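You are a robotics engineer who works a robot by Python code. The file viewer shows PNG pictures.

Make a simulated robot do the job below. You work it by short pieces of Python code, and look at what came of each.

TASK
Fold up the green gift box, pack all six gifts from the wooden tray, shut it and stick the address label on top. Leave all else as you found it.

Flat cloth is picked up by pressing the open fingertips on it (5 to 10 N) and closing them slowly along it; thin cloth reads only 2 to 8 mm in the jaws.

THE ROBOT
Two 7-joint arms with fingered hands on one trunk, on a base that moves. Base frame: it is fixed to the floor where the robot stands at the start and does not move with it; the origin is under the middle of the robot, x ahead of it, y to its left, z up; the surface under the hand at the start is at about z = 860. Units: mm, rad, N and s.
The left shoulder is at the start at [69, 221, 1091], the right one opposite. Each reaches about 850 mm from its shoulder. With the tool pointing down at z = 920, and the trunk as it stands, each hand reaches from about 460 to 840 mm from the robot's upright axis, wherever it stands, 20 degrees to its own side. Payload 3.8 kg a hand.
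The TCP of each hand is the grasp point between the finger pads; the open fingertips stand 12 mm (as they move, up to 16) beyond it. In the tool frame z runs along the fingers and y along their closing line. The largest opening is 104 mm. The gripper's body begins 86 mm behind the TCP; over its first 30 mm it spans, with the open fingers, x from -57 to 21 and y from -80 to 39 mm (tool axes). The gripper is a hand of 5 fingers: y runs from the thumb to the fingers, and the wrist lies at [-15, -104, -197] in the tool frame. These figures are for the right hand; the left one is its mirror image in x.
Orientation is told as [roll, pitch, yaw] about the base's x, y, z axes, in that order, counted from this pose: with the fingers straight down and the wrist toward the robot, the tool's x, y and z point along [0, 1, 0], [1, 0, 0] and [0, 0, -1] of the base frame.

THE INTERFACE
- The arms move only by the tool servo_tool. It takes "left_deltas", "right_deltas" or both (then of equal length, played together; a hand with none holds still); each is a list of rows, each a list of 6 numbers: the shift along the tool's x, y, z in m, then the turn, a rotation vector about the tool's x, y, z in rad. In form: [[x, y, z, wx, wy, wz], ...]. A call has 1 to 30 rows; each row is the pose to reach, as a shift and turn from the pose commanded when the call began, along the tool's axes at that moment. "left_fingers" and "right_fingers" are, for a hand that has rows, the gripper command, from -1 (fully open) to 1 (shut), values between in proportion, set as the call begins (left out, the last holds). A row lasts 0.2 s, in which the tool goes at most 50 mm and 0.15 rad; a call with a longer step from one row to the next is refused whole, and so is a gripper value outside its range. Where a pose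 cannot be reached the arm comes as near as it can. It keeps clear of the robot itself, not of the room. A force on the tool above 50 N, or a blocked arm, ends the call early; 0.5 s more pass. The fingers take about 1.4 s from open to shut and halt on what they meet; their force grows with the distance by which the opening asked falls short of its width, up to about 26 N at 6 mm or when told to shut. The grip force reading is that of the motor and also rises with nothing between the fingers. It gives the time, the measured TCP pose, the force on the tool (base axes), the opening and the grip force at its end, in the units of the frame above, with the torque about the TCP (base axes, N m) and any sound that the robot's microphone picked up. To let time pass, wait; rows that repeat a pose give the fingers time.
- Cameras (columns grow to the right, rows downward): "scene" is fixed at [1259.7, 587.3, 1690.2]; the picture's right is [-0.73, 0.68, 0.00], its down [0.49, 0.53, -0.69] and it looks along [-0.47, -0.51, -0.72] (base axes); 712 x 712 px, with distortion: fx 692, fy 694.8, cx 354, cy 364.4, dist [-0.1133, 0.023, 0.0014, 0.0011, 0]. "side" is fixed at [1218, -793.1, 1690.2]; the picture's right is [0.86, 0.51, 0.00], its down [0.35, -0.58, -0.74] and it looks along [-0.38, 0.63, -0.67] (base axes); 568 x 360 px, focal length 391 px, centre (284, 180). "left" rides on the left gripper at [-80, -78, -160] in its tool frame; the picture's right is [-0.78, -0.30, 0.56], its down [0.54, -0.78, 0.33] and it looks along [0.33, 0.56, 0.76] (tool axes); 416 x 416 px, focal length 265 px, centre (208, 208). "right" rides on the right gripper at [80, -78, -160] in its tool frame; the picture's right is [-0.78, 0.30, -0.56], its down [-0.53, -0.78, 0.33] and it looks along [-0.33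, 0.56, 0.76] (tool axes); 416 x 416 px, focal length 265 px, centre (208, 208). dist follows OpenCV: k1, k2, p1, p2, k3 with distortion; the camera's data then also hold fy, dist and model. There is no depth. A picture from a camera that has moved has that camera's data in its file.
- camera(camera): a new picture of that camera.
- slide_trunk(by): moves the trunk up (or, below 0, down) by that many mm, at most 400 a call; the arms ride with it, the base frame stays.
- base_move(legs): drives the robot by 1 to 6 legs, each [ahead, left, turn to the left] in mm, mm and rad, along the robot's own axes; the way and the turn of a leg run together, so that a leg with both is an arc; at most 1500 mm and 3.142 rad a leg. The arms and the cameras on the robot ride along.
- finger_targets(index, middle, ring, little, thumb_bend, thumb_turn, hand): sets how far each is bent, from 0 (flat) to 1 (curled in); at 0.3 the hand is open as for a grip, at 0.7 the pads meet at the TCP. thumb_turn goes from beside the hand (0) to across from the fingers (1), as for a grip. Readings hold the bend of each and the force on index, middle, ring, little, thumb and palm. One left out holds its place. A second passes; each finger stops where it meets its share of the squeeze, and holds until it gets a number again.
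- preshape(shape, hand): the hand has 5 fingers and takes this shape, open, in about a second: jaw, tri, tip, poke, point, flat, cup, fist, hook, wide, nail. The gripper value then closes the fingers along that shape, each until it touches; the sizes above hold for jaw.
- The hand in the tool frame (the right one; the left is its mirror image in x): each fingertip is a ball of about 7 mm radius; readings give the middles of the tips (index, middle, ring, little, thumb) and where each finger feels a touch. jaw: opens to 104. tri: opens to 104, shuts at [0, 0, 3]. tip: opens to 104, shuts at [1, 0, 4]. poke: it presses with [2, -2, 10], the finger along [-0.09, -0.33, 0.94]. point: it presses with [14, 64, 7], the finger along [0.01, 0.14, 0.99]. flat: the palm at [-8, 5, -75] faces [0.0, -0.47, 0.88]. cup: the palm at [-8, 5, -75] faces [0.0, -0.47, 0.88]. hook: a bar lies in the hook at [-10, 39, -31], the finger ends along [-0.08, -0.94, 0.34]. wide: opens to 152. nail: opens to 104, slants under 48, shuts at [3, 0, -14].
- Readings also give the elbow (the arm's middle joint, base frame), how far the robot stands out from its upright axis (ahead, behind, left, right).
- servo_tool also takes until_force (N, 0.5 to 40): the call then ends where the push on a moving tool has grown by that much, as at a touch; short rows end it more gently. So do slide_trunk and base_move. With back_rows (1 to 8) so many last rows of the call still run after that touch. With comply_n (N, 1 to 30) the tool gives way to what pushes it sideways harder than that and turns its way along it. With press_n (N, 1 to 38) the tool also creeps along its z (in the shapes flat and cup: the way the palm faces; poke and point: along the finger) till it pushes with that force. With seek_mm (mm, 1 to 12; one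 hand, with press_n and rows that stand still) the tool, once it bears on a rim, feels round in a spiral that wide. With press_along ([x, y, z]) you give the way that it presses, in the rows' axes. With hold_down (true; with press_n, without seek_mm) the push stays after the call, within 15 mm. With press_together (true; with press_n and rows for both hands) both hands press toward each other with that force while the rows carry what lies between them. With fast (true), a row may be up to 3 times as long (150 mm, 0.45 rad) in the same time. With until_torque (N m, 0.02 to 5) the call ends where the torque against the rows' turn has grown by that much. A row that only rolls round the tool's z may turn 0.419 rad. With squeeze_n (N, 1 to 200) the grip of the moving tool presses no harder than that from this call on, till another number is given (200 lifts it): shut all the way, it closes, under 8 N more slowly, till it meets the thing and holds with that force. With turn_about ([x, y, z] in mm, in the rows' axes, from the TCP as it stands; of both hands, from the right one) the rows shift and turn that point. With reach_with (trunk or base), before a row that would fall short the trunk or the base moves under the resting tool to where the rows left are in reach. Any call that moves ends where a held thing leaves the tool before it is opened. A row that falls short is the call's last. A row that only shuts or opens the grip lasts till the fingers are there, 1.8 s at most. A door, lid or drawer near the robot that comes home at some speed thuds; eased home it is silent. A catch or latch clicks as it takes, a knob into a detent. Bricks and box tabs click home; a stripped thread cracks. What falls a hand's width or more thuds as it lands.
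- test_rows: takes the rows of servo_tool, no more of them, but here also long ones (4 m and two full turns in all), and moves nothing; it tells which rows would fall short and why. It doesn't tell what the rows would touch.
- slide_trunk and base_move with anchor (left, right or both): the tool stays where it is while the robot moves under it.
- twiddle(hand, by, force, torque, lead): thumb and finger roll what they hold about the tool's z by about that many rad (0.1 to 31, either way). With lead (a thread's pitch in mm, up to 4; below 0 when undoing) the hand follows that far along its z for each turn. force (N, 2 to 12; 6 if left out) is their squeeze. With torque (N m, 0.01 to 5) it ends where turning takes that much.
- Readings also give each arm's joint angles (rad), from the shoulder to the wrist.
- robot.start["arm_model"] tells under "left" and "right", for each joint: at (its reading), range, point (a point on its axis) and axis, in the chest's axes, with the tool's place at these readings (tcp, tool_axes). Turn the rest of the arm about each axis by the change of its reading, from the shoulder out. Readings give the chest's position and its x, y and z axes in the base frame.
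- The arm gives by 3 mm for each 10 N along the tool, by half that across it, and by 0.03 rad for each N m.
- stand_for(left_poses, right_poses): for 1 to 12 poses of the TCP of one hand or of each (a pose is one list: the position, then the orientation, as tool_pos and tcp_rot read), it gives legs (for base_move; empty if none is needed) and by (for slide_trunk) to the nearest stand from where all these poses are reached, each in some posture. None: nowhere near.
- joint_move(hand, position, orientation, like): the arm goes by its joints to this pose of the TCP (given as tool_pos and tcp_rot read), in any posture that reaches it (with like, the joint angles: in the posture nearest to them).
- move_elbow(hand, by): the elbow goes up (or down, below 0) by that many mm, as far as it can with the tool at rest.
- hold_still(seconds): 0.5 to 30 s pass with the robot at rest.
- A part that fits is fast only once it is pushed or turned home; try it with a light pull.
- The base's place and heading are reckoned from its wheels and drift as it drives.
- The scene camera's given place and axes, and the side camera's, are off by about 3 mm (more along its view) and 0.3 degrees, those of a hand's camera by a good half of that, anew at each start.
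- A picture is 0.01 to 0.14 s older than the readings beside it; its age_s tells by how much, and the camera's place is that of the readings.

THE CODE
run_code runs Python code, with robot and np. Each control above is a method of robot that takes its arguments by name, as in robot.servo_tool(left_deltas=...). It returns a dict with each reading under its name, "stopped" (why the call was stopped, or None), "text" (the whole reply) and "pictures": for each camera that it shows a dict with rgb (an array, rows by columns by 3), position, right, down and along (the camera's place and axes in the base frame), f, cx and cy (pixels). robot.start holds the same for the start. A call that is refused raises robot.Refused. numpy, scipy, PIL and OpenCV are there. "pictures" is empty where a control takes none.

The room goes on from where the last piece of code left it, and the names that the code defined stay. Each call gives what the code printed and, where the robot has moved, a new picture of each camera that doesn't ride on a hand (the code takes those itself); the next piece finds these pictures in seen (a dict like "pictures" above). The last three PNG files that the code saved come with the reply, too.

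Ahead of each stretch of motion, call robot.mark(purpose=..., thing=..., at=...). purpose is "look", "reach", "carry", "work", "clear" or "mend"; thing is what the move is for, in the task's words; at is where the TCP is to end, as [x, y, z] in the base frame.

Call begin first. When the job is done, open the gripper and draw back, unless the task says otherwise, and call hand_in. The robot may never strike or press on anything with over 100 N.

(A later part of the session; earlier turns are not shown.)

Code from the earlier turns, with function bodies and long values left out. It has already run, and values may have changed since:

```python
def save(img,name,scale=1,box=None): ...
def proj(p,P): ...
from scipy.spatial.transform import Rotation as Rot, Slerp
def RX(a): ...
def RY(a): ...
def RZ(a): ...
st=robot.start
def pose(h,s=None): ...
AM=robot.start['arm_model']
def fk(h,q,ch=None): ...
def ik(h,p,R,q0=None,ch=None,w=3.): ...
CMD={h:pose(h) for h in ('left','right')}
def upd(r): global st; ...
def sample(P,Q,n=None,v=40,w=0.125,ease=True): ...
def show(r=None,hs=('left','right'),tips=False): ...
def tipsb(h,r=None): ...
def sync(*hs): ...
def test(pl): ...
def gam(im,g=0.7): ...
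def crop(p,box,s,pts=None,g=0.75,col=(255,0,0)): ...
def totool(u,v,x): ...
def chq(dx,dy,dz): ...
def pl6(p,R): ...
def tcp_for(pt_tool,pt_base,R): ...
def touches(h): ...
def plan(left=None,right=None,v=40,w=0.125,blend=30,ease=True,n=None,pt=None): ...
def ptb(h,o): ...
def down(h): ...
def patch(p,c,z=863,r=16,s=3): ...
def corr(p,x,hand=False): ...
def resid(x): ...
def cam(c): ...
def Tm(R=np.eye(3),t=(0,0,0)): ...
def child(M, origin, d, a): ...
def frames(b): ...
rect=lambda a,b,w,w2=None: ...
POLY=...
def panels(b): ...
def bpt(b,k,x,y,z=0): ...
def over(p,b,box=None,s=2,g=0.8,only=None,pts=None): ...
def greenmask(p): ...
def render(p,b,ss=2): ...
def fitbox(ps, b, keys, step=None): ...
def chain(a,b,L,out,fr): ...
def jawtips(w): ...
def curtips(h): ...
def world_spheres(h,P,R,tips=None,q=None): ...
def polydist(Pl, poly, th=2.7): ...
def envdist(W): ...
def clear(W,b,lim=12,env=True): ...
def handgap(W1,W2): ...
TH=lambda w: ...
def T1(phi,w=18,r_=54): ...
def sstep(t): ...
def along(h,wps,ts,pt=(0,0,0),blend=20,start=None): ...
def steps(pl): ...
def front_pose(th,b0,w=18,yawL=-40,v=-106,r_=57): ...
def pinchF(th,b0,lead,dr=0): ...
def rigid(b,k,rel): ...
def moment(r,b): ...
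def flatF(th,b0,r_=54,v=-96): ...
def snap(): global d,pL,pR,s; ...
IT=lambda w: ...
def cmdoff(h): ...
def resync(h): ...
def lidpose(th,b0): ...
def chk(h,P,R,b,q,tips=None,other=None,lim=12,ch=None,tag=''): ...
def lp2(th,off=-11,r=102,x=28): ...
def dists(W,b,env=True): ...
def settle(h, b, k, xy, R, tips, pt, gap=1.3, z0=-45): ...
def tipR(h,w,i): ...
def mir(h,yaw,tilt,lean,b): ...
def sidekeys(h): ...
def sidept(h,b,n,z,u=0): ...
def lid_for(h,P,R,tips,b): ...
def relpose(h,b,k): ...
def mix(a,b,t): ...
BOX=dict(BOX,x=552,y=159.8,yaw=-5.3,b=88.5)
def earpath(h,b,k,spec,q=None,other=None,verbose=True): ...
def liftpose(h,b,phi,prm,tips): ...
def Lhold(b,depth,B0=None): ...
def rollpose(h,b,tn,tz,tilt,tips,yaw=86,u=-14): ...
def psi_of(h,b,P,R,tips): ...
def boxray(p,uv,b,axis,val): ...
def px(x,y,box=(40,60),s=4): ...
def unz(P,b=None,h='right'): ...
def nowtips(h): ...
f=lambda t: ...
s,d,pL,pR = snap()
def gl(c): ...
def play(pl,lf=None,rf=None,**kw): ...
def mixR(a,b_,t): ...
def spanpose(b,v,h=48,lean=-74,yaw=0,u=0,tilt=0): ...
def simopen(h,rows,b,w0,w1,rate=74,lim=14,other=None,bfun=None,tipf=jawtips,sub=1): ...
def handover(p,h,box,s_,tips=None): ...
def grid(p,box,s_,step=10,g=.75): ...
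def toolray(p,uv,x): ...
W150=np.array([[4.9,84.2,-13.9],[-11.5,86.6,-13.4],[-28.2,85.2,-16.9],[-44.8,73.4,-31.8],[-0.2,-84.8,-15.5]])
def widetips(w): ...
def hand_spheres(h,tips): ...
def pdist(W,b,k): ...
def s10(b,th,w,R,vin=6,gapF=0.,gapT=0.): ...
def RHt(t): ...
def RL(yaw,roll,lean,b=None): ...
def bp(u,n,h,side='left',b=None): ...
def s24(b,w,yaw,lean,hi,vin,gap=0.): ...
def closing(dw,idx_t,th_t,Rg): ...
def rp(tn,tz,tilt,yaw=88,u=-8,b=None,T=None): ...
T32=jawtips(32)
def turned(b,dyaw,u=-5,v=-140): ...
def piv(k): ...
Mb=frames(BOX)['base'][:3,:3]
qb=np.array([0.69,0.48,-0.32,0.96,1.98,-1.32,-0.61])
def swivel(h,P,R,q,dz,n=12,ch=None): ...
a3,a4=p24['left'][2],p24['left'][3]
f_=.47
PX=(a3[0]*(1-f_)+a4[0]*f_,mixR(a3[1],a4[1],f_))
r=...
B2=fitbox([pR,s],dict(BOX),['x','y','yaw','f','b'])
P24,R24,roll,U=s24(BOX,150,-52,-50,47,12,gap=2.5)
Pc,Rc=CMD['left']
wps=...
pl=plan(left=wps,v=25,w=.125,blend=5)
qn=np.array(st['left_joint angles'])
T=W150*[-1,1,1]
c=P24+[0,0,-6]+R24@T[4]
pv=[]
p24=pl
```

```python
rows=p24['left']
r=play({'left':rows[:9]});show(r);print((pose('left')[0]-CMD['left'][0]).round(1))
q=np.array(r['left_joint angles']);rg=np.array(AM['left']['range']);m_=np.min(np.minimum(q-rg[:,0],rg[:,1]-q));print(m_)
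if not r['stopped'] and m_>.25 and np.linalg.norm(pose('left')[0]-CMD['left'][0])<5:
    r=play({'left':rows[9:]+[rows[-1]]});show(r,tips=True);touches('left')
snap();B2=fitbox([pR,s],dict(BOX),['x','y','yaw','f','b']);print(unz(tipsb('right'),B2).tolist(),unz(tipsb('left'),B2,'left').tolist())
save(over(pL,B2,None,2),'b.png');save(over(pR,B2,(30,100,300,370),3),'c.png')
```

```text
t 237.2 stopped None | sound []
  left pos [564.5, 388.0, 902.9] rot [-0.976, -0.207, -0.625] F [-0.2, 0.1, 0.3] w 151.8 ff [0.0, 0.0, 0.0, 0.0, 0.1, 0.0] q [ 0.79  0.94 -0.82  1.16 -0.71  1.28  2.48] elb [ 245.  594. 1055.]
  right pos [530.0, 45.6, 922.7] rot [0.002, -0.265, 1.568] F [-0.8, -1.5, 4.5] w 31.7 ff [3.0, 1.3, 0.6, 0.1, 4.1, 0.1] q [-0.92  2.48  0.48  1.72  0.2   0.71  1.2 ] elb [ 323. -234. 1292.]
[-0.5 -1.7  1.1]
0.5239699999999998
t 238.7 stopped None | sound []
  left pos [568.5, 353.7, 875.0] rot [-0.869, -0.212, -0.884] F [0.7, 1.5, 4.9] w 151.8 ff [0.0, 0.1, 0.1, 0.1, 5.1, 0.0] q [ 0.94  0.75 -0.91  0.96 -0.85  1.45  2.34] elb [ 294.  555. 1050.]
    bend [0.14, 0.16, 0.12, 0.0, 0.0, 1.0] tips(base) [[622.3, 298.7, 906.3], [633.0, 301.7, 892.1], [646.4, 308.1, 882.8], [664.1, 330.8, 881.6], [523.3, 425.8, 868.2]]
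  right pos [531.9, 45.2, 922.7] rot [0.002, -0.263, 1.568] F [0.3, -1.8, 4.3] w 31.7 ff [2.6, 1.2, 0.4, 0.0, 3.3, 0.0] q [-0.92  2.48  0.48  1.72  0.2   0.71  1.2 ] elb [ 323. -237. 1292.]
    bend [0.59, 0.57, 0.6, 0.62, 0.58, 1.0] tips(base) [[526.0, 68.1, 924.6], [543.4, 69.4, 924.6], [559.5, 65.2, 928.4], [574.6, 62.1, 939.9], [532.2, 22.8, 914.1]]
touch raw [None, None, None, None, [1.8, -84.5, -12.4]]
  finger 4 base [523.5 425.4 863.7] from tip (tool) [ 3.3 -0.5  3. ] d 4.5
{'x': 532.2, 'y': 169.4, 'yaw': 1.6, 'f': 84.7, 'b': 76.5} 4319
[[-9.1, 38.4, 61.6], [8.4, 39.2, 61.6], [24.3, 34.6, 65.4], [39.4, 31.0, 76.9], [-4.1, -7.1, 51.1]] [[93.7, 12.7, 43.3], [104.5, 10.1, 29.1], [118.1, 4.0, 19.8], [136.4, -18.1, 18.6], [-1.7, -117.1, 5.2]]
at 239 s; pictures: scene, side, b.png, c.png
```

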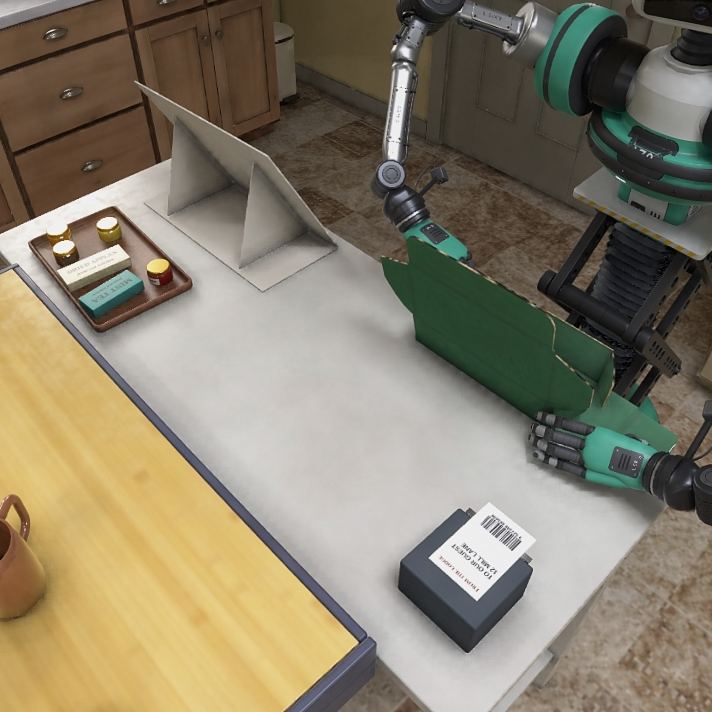

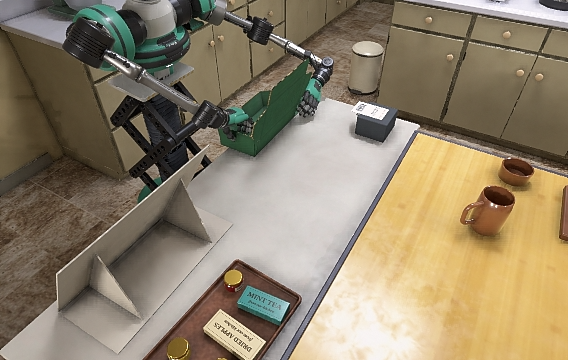

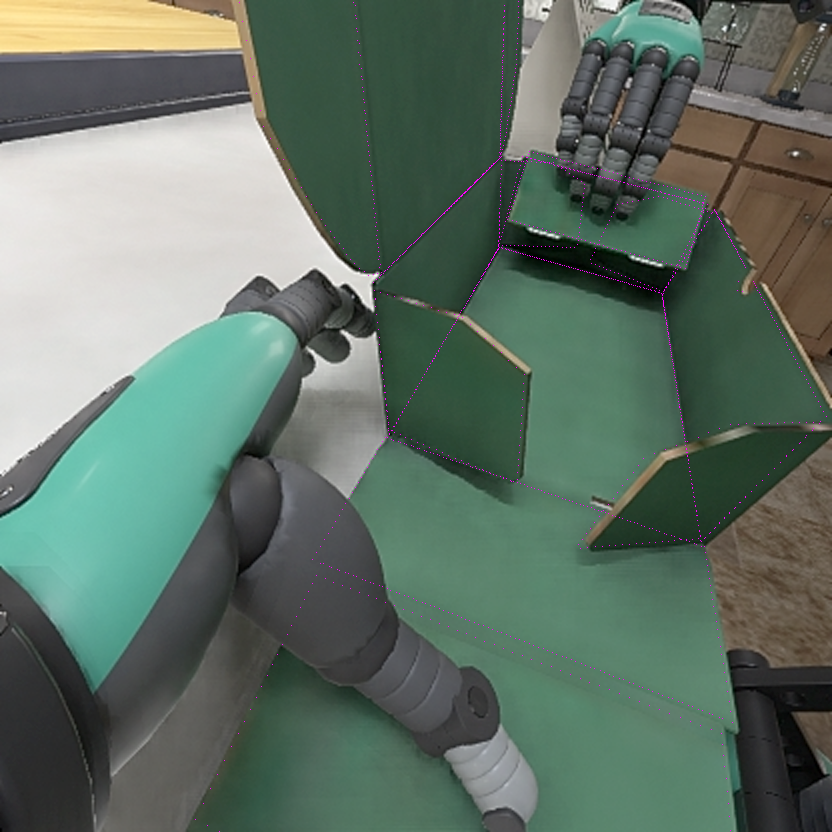

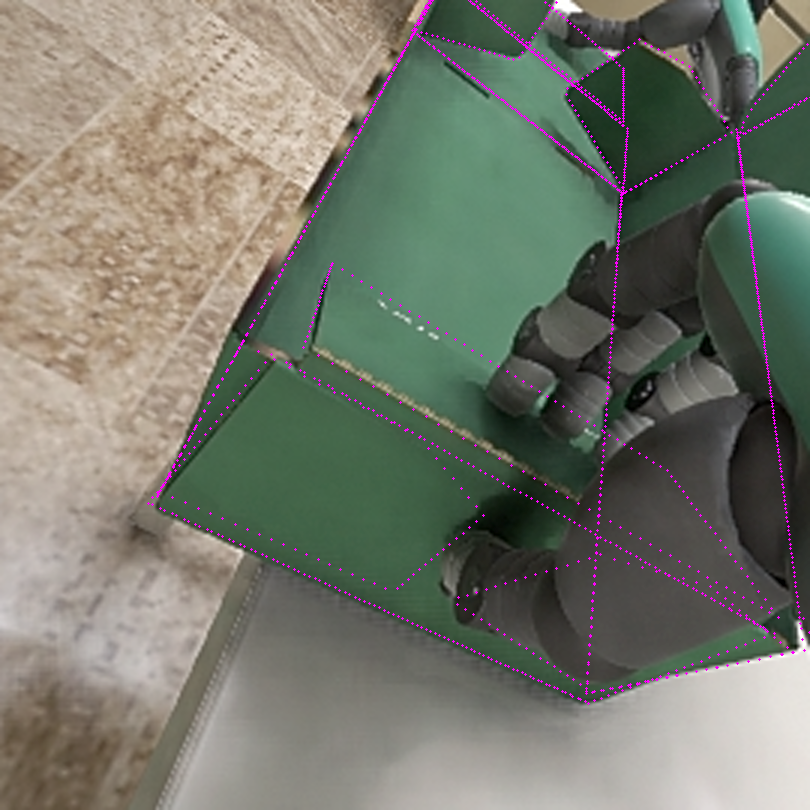

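```python
BOX.update(x=532.4,y=169.4,yaw=1.65,f=84.3,b=76.4);Mb=frames(BOX)['base'][:3,:3]
print(resync('right'))
Pr,Rr0=CMD['right'];TR=curtips('right');ct=Pr+Rr0@TR[4];print(unz(ct))
def rock(a,dz,dn=0):
    R_=Rot.from_rotvec(np.radians(a)*Mb[:,0]).as_matrix()@Rr0;return tcp_for(TR[4],ct+Mb@[0,dn,dz],R_),R_
q=np.array(st['right_joint angles'])
for a,dz in ((10,2),(20,4),(26,6),(30,7)):
    P_,R_=rock(a,dz);print(a,unz(TR@R_.T+P_)[[0,1,2,4]].tolist(),psi_of('right',BOX,P_,R_,TR)[1]);q=chk('right',P_,R_,dict(BOX,ir=70,sr=10),q,TR,None,lim=8)
test({'right':[rock(a,dz) for a,dz in ((10,2),(20,4),(26,6),(30,7))]})
```

```text
[-0.9 -0.5 -1.9]
[[-5.3 -7.6 49.1]]
10 [[-10.3, 35.4, 69.4], [7.1, 36.2, 69.6], [23.1, 31.0, 72.5], [-5.3, -7.6, 51.1]] 120
 [531.  43. 927.] ik 0.0 0.0 m 0.1 [-1.02  2.37  0.56  1.67  0.27  0.82  1.08]  | idx-ir:-8 mid-ir:-8 ring-ir:-8 lit-ir:-6 thumb-or:-2 thumb-fr:1
20 [[-10.3, 31.6, 78.6], [7.1, 32.3, 78.9], [23.1, 26.7, 80.8], [-5.3, -7.6, 53.1]] 106
 [531.  40. 932.] ik 0.0 0.0 m 0.0 [-1.12  2.32  0.61  1.6   0.38  0.95  0.95]  | mid-ir:-7 idx-ir:-6 ring-ir:-6 thumb-or:-2 lit-ir:1 thumb-fr:1
26 [[-10.3, 28.7, 84.6], [7.1, 29.4, 84.9], [23.1, 23.6, 86.3], [-5.3, -7.6, 55.1]] 94
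 [531.  39. 936.] ik 0.0 0.0 m 0.0 [-1.12  2.37  0.52  1.56  0.56  1.07  0.81]  | idx-ir:-6 mid-ir:-6 ring-ir:-4 thumb-or:-2 thumb-fr:1 lit-ir:6
30 [[-10.3, 26.6, 88.0], [7.1, 27.2, 88.4], [23.1, 21.4, 89.4], [-5.3, -7.6, 56.1]] 86
 [531.  37. 938.] ik 0.0 0.0 m 0.0 [-1.12  2.43  0.44  1.53  0.7   1.17  0.73]  | idx-ir:-3 mid-ir:-2 thumb-or:-2 ring-ir:-1 thumb-fr:1
4 rows: every row is in reach
right fingertips at the last pose, as now bent (base frame): [[525.0, 56.0, 951.0], [542.0, 58.0, 952.0], [559.0, 53.0, 952.0], [574.0, 44.0, 960.0], [531.0, 23.0, 919.0]]
at 239 s; pictures: scene, side
```

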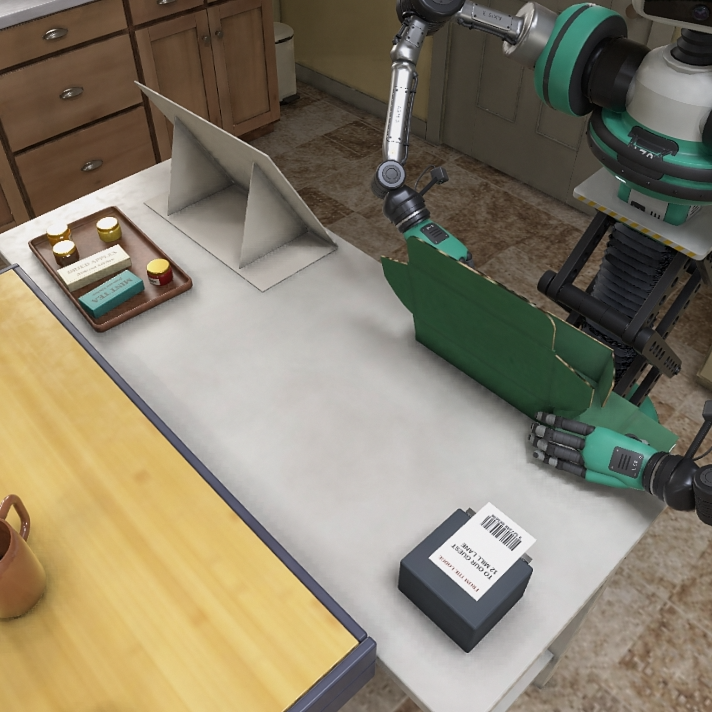

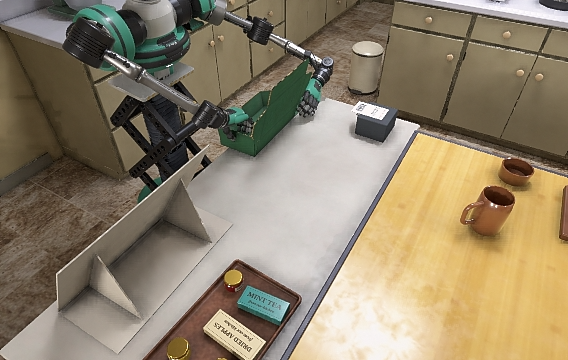

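```python
ks=[.08,.24,.42,.6,.78,.93,1,1]
rows=[rock(27*k,7.5*k,0) for k in ks]
robot.mark(purpose='work',thing='right inner wall of the gift box (ease it off the back ear)',at=[float(v) for v in rows[-1][0].round(0)])
r=play({'right':rows},press_n=3.2,press_along=[float(v) for v in Rr0.T@Mb[:,1]],hold_down=True);show(r,tips=True);touches('right');print(r['text'][:200])
snap();B2=fitbox([pR,s],dict(BOX,ir=80),['x','y','yaw','f','b']);print(unz(tipsb('right'),B2).tolist(),unz(tipsb('left'),B2,'left').tolist())
save(over(pL,B2,(220,40,416,220),5,g=.55),'b.png');save(over(pR,B2,(30,100,300,370),3),'c.png')
```

```text
t 240.8 stopped None | sound []
  left pos [567.6, 353.3, 876.4] rot [-0.866, -0.204, -0.884] F [-0.9, 2.2, 6.6] w 151.8 ff [0.2, 0.0, 0.0, 0.1, 6.2, 0.0] q [ 0.94  0.75 -0.92  0.96 -0.86  1.44  2.35] elb [ 292.  554. 1048.]
    bend [0.14, 0.16, 0.12, 0.0, 0.0, 1.0] tips(base) [[621.5, 298.1, 907.1], [632.2, 301.2, 892.9], [645.6, 307.7, 883.7], [663.3, 330.4, 882.6], [522.6, 425.7, 868.7]]
  right pos [530.5, 43.6, 939.8] rot [0.016, -0.735, 1.554] F [0.9, -4.3, 0.7] w 31.1 ff [1.0, 0.0, 0.0, 0.1, 4.0, 0.1] q [-1.18  2.31  0.62  1.57  0.49  1.03  0.86] elb [ 315. -273. 1225.]
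    bend [0.59, 0.57, 0.6, 0.62, 0.57, 1.0] tips(base) [[524.8, 63.1, 952.0], [542.2, 64.2, 952.4], [558.3, 58.7, 953.7], [573.4, 50.6, 962.4], [530.3, 26.1, 918.0]]
touch raw [[6.1, 16.9, 7.4], None, None, None, [0.0, -23.0, 8.3]]
  finger 0 base [524.6  61.1 945.7] from tip (tool) [ 0.1 -5.7  3.3] d 6.6
  finger 4 base [530.2  32.1 918.2] from tip (tool) [0.2 4.6 3.8] d 6.0
t: 240.8
left_tool_pos: [567.6, 353.3, 876.4]
left_tcp_rot: [-0.866, -0.204, -0.884]
left_ft_force: [-0.9, 2.2, 6.6]
left_ft_torque: [0.48, 0.25, -0.06]
left_grip_width: 151.8
left_grip_force: 0.0
lef
{'x': 533.3, 'y': 172.9, 'yaw': 1.3, 'f': 81.7, 'b': 71.8} 6922
[[-11.0, 30.0, 89.0], [6.4, 30.6, 89.4], [22.4, 24.8, 90.7], [37.3, 16.3, 99.4], [-6.3, -7.1, 55.0]] [[91.0, 16.3, 44.1], [101.8, 13.5, 29.9], [115.3, 7.3, 20.7], [133.5, -15.0, 19.6], [-4.9, -113.5, 5.7]]
at 241 s; pictures: scene, side, b.png, c.png
```

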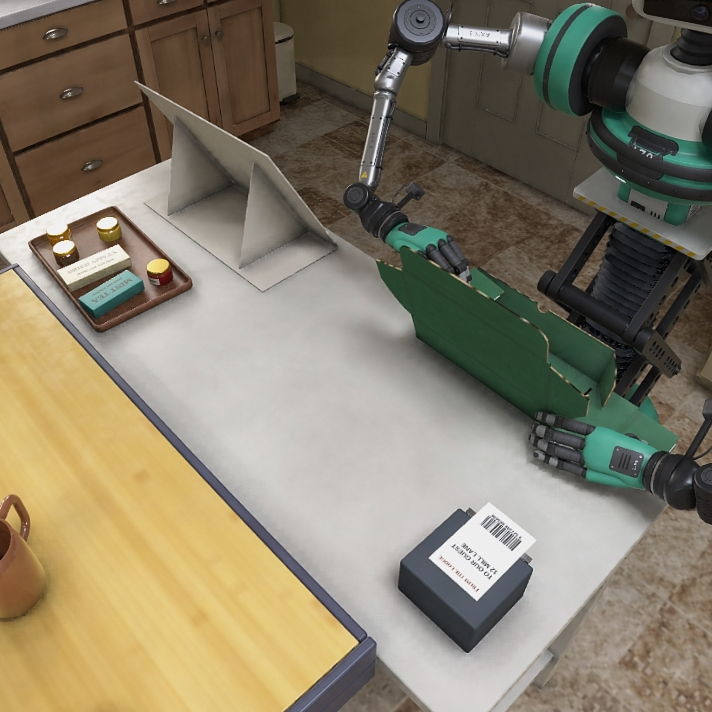

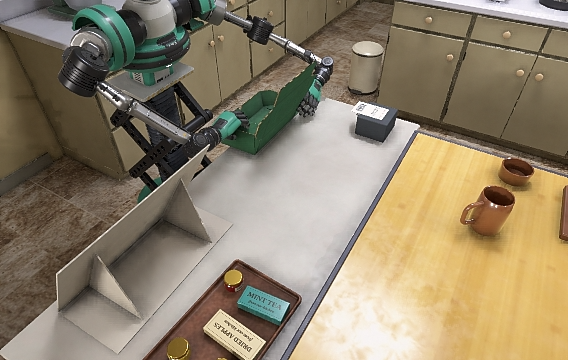

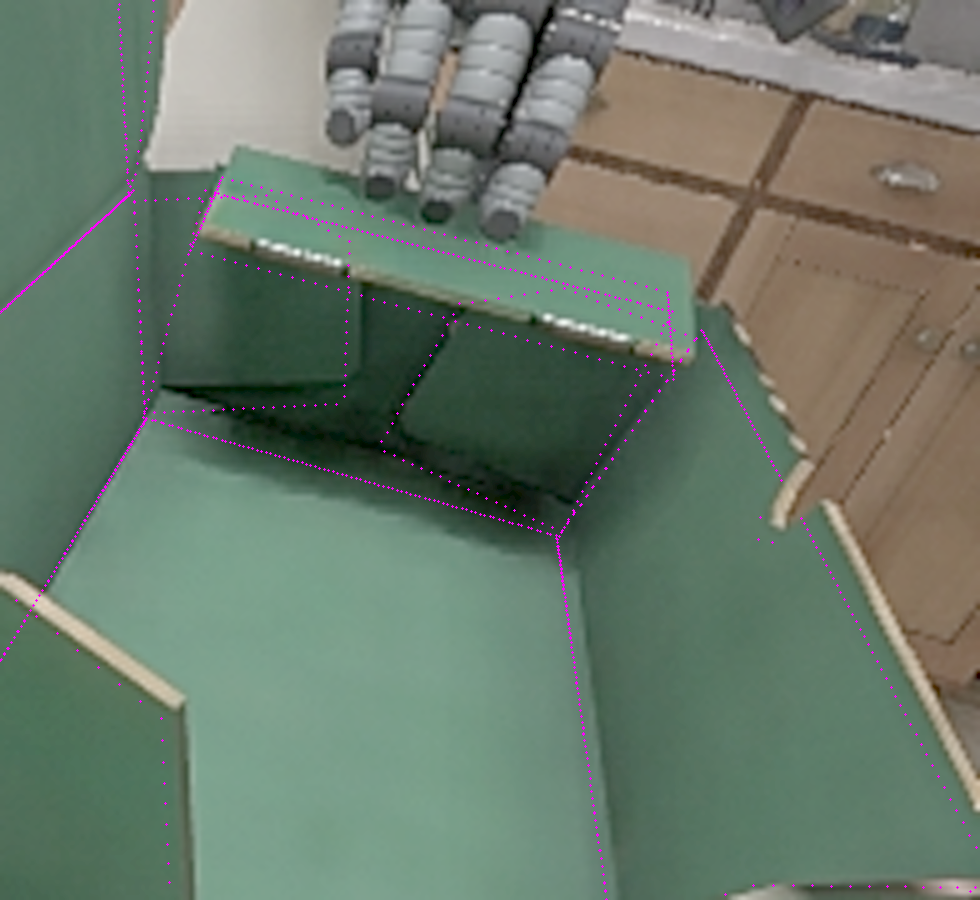

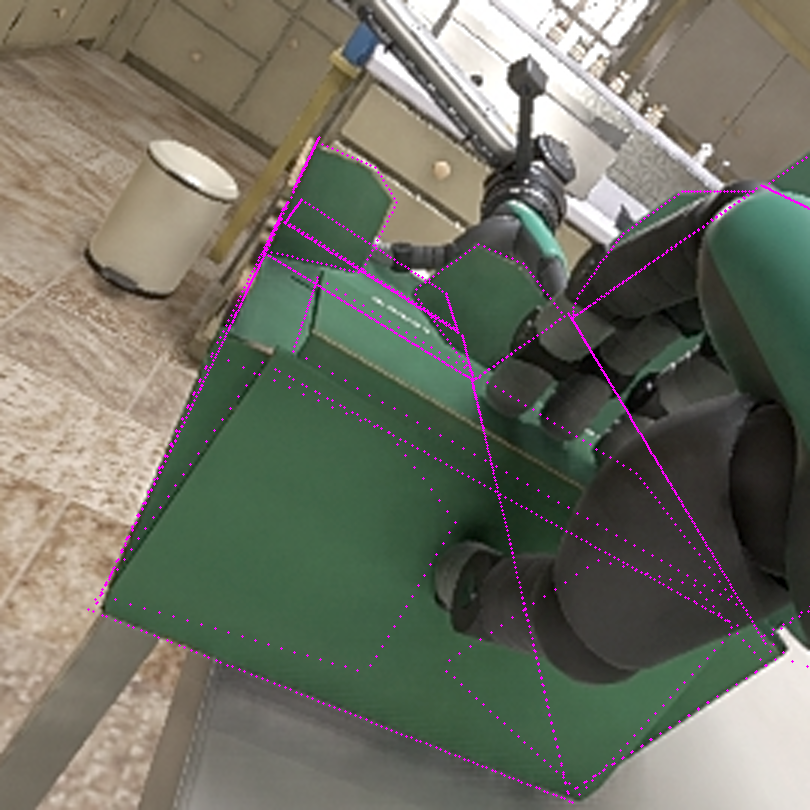

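```python
Pc,Rc=CMD['left'];cp=np.array([1.8,-84.5,-12.4]);c0=Pc+Rc@cp;TLr=np.array(st['left_fingertips'])
def piv(k,dz):
    R_=RZ(-6*k)@RY(-1.5*k)@Rc;return tcp_for(cp,c0+[0,0,dz],R_),R_
P_,R_=piv(1,-5);print(unz(TLr@R_.T+P_,BOX,'left').tolist())
rows=[piv(.03,-3),piv(.15,-5),piv(.36,-5),piv(.58,-5),piv(.8,-5),piv(.95,-5),piv(1,-5),piv(1,-5)]
robot.mark(purpose='work',thing='back wall of the gift box (stand it upright)',at=[float(v) for v in P_.round(0)])
r=play({'left':rows});show(r,tips=True);touches('left')
def frames(b):
    M=Tm(RZ(b['yaw']),(b['x'],b['y'],b['z']))@Tm(t=(69.5,0,0))@Tm(RY(b['pitch']))@Tm(t=(-69.5,0,0))@Tm(t=(0,139.5,0))@Tm(RX(-b.get('lift',0)))@Tm(t=(0,-139.5,0))
    F={'base':M}
    F['front']=child(M,(-69.5,0),180,b['f']);F['back']=child(M,(69.5,0),0,b['b'])
    F['fl']=child(F['front'],(0,-137),-90,b['fl']);F['fr']=child(F['front'],(0,137),90,b['fr'])
    F['bl']=child(F['back'],(0,137),90,b['bl']);F['br']=child(F['back'],(0,-137),-90,b['br'])
    F['lid']=child(F['back'],(71,0),0,b['lid']);F['tuck']=child(F['lid'],(133,0),0,b['tuck'])
    F['wl']=child(F['lid'],(0,128.5),90,b['wl']);F['wr']=child(F['lid'],(0,-128.5),-90,b['wr'])
    for s_,d_,o in(('l',90,'ol'),('r',-90,'orr')):
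        F['o'+s_]=child(M,(0,139.5*np.sign(d_)),d_,b[o]+(b.get('lift',0) if s_=='l' else 0));F['s'+s_]=child(F['o'+s_],(71,0),0,b['s'+s_]);F['i'+s_]=child(F['s'+s_],(7,0),0,b['i'+s_])
    return F
for k in ('ol','or'):POLY[k]=np.array([[0,-70.5],[71,-70.5],[71,70.5],[0,70.5]])
for k in ('sl','sr'):POLY[k]=np.array([[0,-66.5],[7,-66.5],[7,66.5],[0,66.5]])
snap();B2=fitbox([pR,pL,s],dict(BOX,ir=85,sr=20,b=87,lift=1.2),['x','y','yaw','f','b','lift']);print(unz(tipsb('right'),B2).tolist(),unz(tipsb('left'),B2,'left').tolist())
save(over(pL,B2,(220,40,416,220),5,g=.55),'b.png');save(over(pR,B2,(20,100,300,380),3),'c.png')
```

```text
[[77.9, 21.8, 39.7], [89.4, 20.5, 25.8], [103.7, 15.9, 16.9], [124.2, -4.2, 16.0], [-2.4, -116.4, -4.7]]
t 242.8 stopped None | sound []
  left pos [562.2, 349.5, 874.3] rot [-0.848, -0.206, -0.973] F [2.0, 4.1, 13.1] w 151.8 ff [4.2, 0.0, 0.0, 0.1, 13.2, 0.0] q [ 0.98  0.7  -0.94  0.89 -0.88  1.52  2.28] elb [ 306.  544. 1053.]
    bend [0.14, 0.16, 0.12, 0.0, 0.0, 1.0] tips(base) [[612.2, 288.6, 906.6], [621.9, 292.0, 891.3], [635.9, 297.4, 882.3], [655.4, 318.5, 881.7], [523.2, 425.3, 869.6]]
  right pos [529.2, 42.1, 938.4] rot [0.015, -0.736, 1.558] F [-0.8, -6.3, 0.0] w 31.6 ff [1.4, 0.2, 0.0, 0.0, 6.0, 0.0] q [-1.18  2.34  0.59  1.56  0.52  1.05  0.83] elb [ 320. -270. 1233.]
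    bend [0.59, 0.57, 0.6, 0.62, 0.57, 1.0] tips(base) [[523.4, 61.6, 950.6], [540.8, 62.7, 951.1], [556.9, 57.3, 952.3], [572.1, 49.2, 961.1], [527.9, 25.2, 917.0]]
touch raw [[-10.1, 79.5, -12.8], None, None, None, [2.1, -86.4, -13.2]]
  finger 0 base [606.6 289.5 906.3] from tip (tool) [-3.1 -3.9  2.8] d 5.7
  finger 4 base [523.1 427.  863.6] from tip (tool) [ 4.7 -2.6  3. ] d 6.2
{'x': 530.4, 'y': 170.5, 'yaw': 1.2, 'f': 83.2, 'b': 81.4, 'lift': 1.5} 10912
[[-9.3, 28.6, 81.1], [8.1, 29.3, 81.5], [24.1, 23.5, 82.7], [39.1, 14.9, 91.2], [-5.5, -7.0, 46.5]] [[84.3, 24.2, 43.0], [94.0, 20.7, 27.7], [108.1, 15.4, 18.9], [128.1, -5.3, 18.8], [-1.9, -115.2, 9.6]]
at 243 s; pictures: scene, side, b.png, c.png
```

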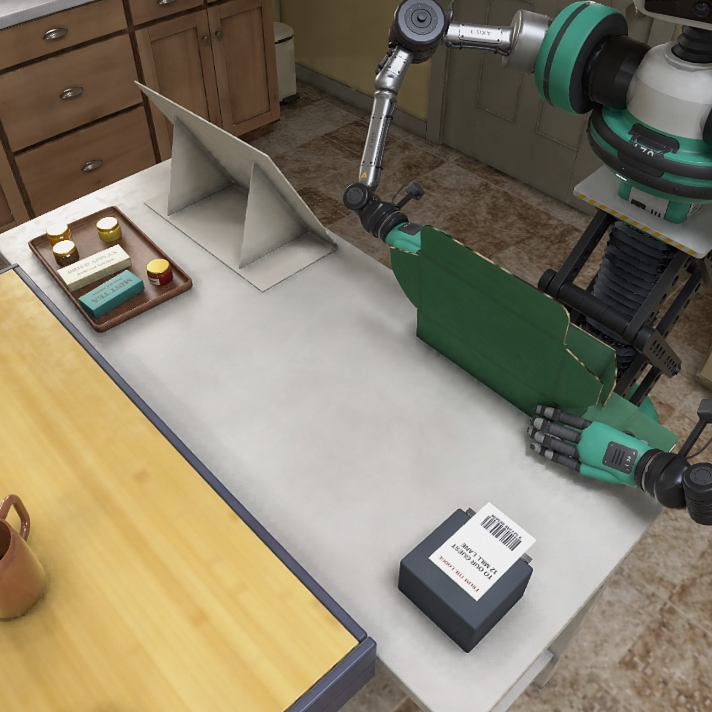

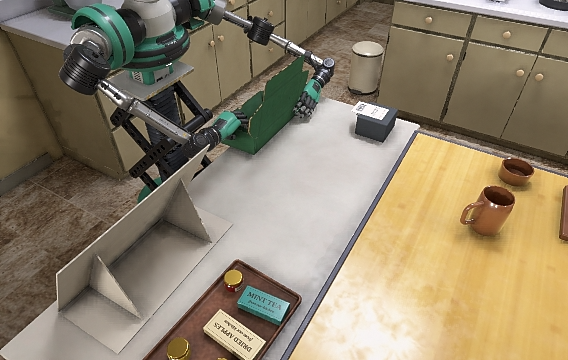

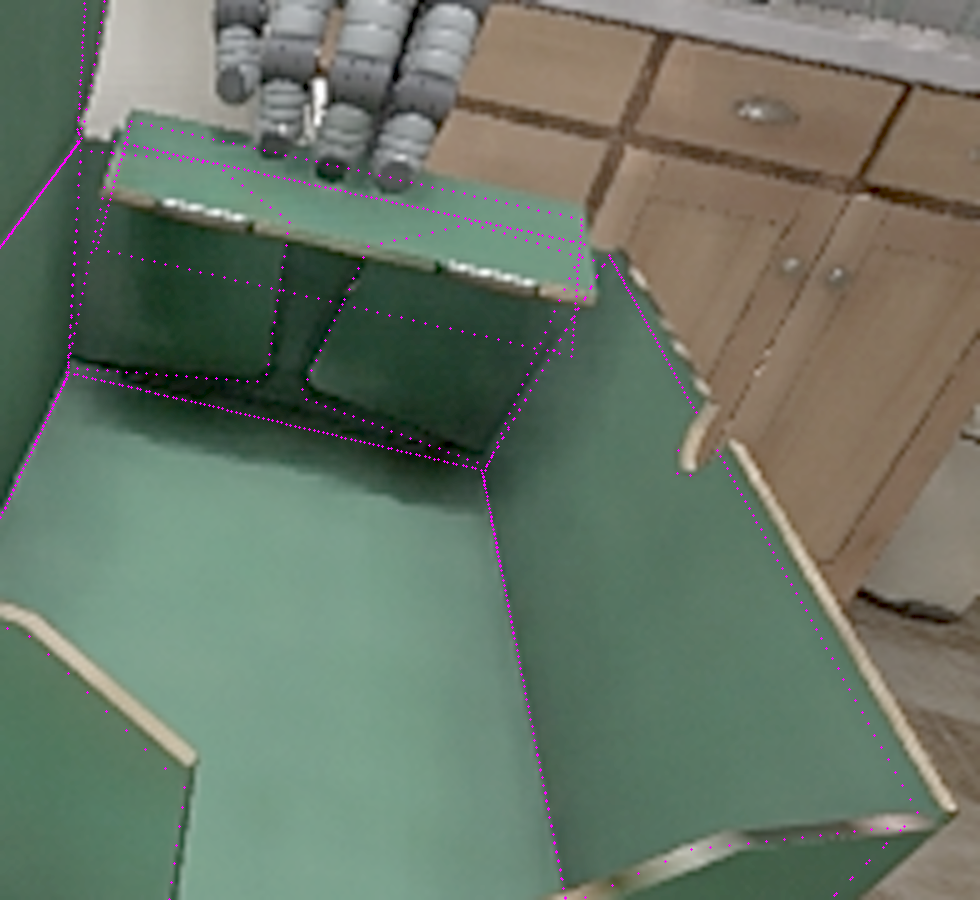

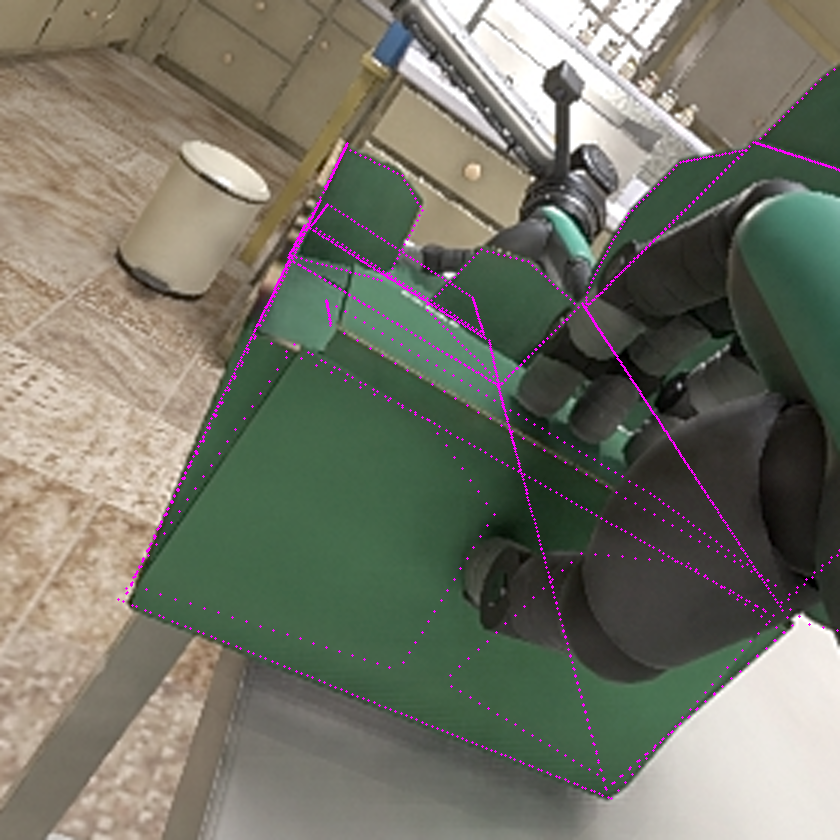

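```python
rows=[piv(1.15,-5),piv(1.32,-5),piv(1.42,-5),piv(1.42,-5)]
r=play({'left':rows});show(r,tips=True)
snap();B2=fitbox([pR,pL,s],dict(B2,ir=78,sr=20,b=85),['x','y','yaw','f','b','lift']);print(unz(tipsb('right'),B2).tolist(),unz(tipsb('left'),B2,'left').tolist())
save(np.hstack([over(pL,dict(B2,fr=a,br=a),(230,60,360,150),4,g=.45,only=['fr','br','front','back']) for a in (90,102)]),'b.png');save(np.hstack([over(pR,dict(B2,f=a),(50,190,150,310),4,only=['fr','or','front']) for a in (80,82,84)]),'c.png')
print(resync('right'))
```

```text
t 244.3 stopped None | sound []
  left pos [559.1, 348.6, 875.2] rot [-0.847, -0.212, -1.013] F [2.8, 4.0, 12.9] w 151.7 ff [4.8, 0.0, 0.1, 0.0, 13.3, 0.0] q [ 0.99  0.69 -0.95  0.87 -0.89  1.55  2.26] elb [ 308.  537. 1051.]
    bend [0.14, 0.16, 0.12, 0.0, 0.0, 1.0] tips(base) [[606.2, 286.3, 905.6], [616.4, 288.8, 892.7], [630.6, 293.6, 883.7], [651.0, 313.9, 883.1], [523.9, 425.3, 868.2]]
  right pos [529.7, 42.4, 938.5] rot [0.017, -0.736, 1.558] F [-1.6, -4.7, 0.8] w 32.3 ff [1.3, 0.1, 0.1, 0.0, 4.1, 0.0] q [-1.18  2.34  0.59  1.56  0.52  1.05  0.83] elb [ 320. -270. 1233.]
    bend [0.59, 0.57, 0.6, 0.62, 0.56, 1.0] tips(base) [[523.9, 61.9, 950.7], [541.3, 63.1, 951.1], [557.4, 57.6, 952.4], [572.6, 49.6, 961.1], [528.4, 24.3, 918.6]]
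{'x': 530.0, 'y': 170.6, 'yaw': 1.2, 'f': 82.4, 'b': 88.5, 'lift': 0.7} 10699
[[-8.4, 29.9, 84.7], [9.0, 30.7, 85.1], [25.0, 24.9, 86.3], [40.1, 16.4, 94.9], [-4.6, -7.4, 52.1]] [[78.6, 25.9, 42.3], [88.8, 23.5, 29.4], [103.2, 18.9, 20.5], [124.0, -1.0, 20.1], [-0.8, -115.2, 6.7]]
[ 0.9  0.7 -0.6]
at 244 s; pictures: scene, side, b.png, c.png
```

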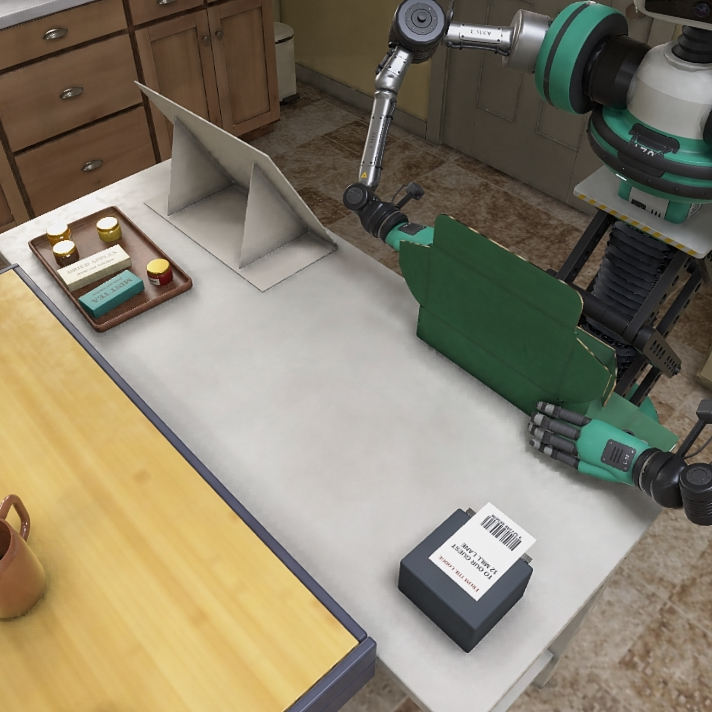

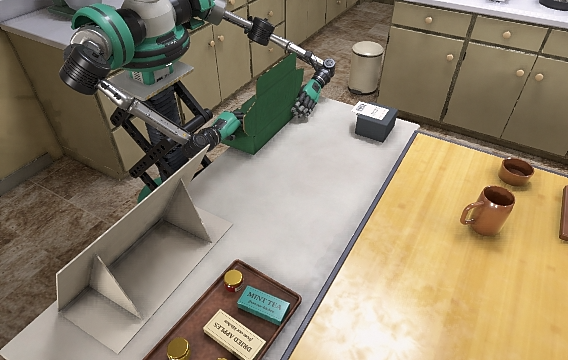

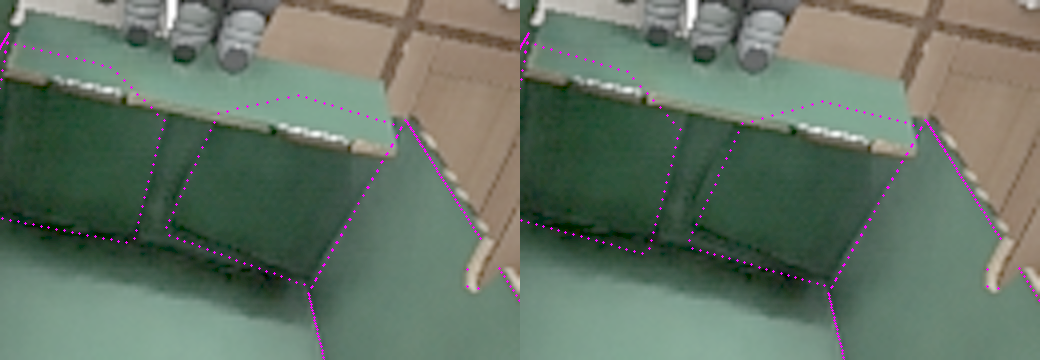

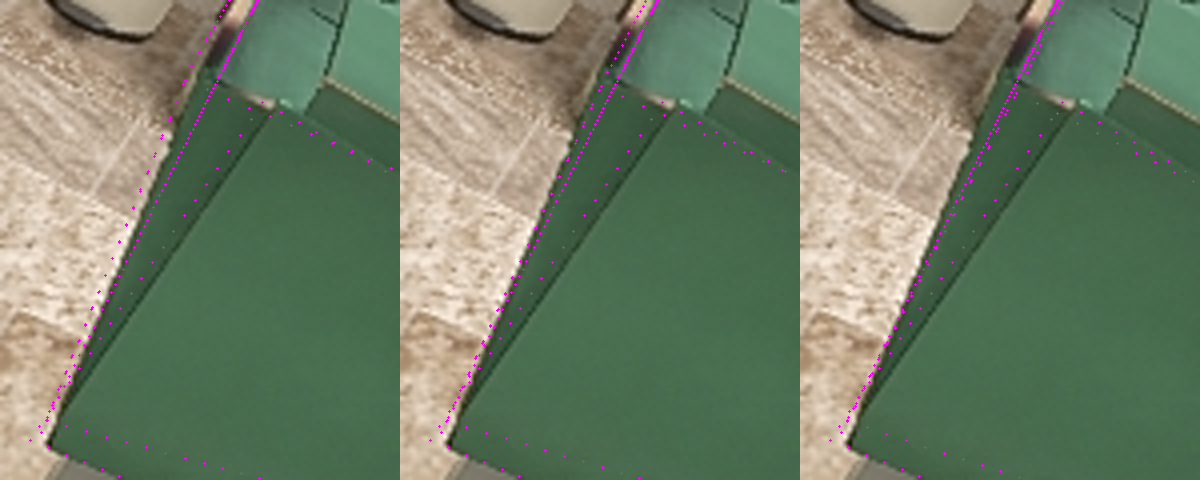

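```python
import inspect
snap()
show(tips=True)
BOX.update(B2)
print(unz(tipsb('right'),B2))
print(T32)
uv=proj(s,np.array([[530,170,863.]]))[0];print(uv)
def boxaround(p,P,hw,hh=None):
    hh=hh or hw;u=proj(p,np.array([P],float))[0];H,W=p['rgb'].shape[:2]
    x0=int(np.clip(u[0]-hw,0,max(0,W-2*hw)));y0=int(np.clip(u[1]-hh,0,max(0,H-2*hh)));return (x0,y0,min(W,x0+2*hw),min(H,y0+2*hh))
save(crop(s,boxaround(s,[560,170,900],170),3),'a.png')
save(np.hstack([crop(pR,(0,0,416,416),2),crop(pL,(0,0,416,416),2)]),'b.png')
save(crop(d,boxaround(d,[560,170,900],100,80),5),'c.png')
```

```text
t 244.3 stopped None | sound []
  left pos [559.1, 348.6, 875.2] rot [-0.847, -0.212, -1.013] F [2.8, 4.0, 12.9] w 151.7 ff [4.8, 0.0, 0.1, 0.0, 13.3, 0.0] q [ 0.99  0.69 -0.95  0.87 -0.89  1.55  2.26] elb [ 308.  537. 1051.]
    bend [0.14, 0.16, 0.12, 0.0, 0.0, 1.0] tips(base) [[606.2, 286.3, 905.6], [616.4, 288.8, 892.7], [630.6, 293.6, 883.7], [651.0, 313.9, 883.1], [523.9, 425.3, 868.2]]
  right pos [529.7, 42.4, 938.5] rot [0.017, -0.736, 1.558] F [-1.6, -4.7, 0.8] w 32.3 ff [1.3, 0.1, 0.1, 0.0, 4.1, 0.0] q [-1.18  2.34  0.59  1.56  0.52  1.05  0.83] elb [ 320. -270. 1233.]
    bend [0.59, 0.57, 0.6, 0.62, 0.56, 1.0] tips(base) [[523.9, 61.9, 950.7], [541.3, 63.1, 951.1], [557.4, 57.6, 952.4], [572.6, 49.6, 961.1], [528.4, 24.3, 918.6]]
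[[-8.4 29.9 84.7]
 [ 9.  30.7 85.1]
 [25.  24.9 86.3]
 [40.1 16.4 94.9]
 [-4.6 -7.4 52.1]]
[[  6.   23.    4. ]
 [-11.   23.    4.5]
 [-27.   24.    0. ]
 [-42.   26.  -12. ]
 [  0.  -24.    3. ]]
[506.13 360.14]
at 244 s; pictures: a.png, b.png, c.png
```

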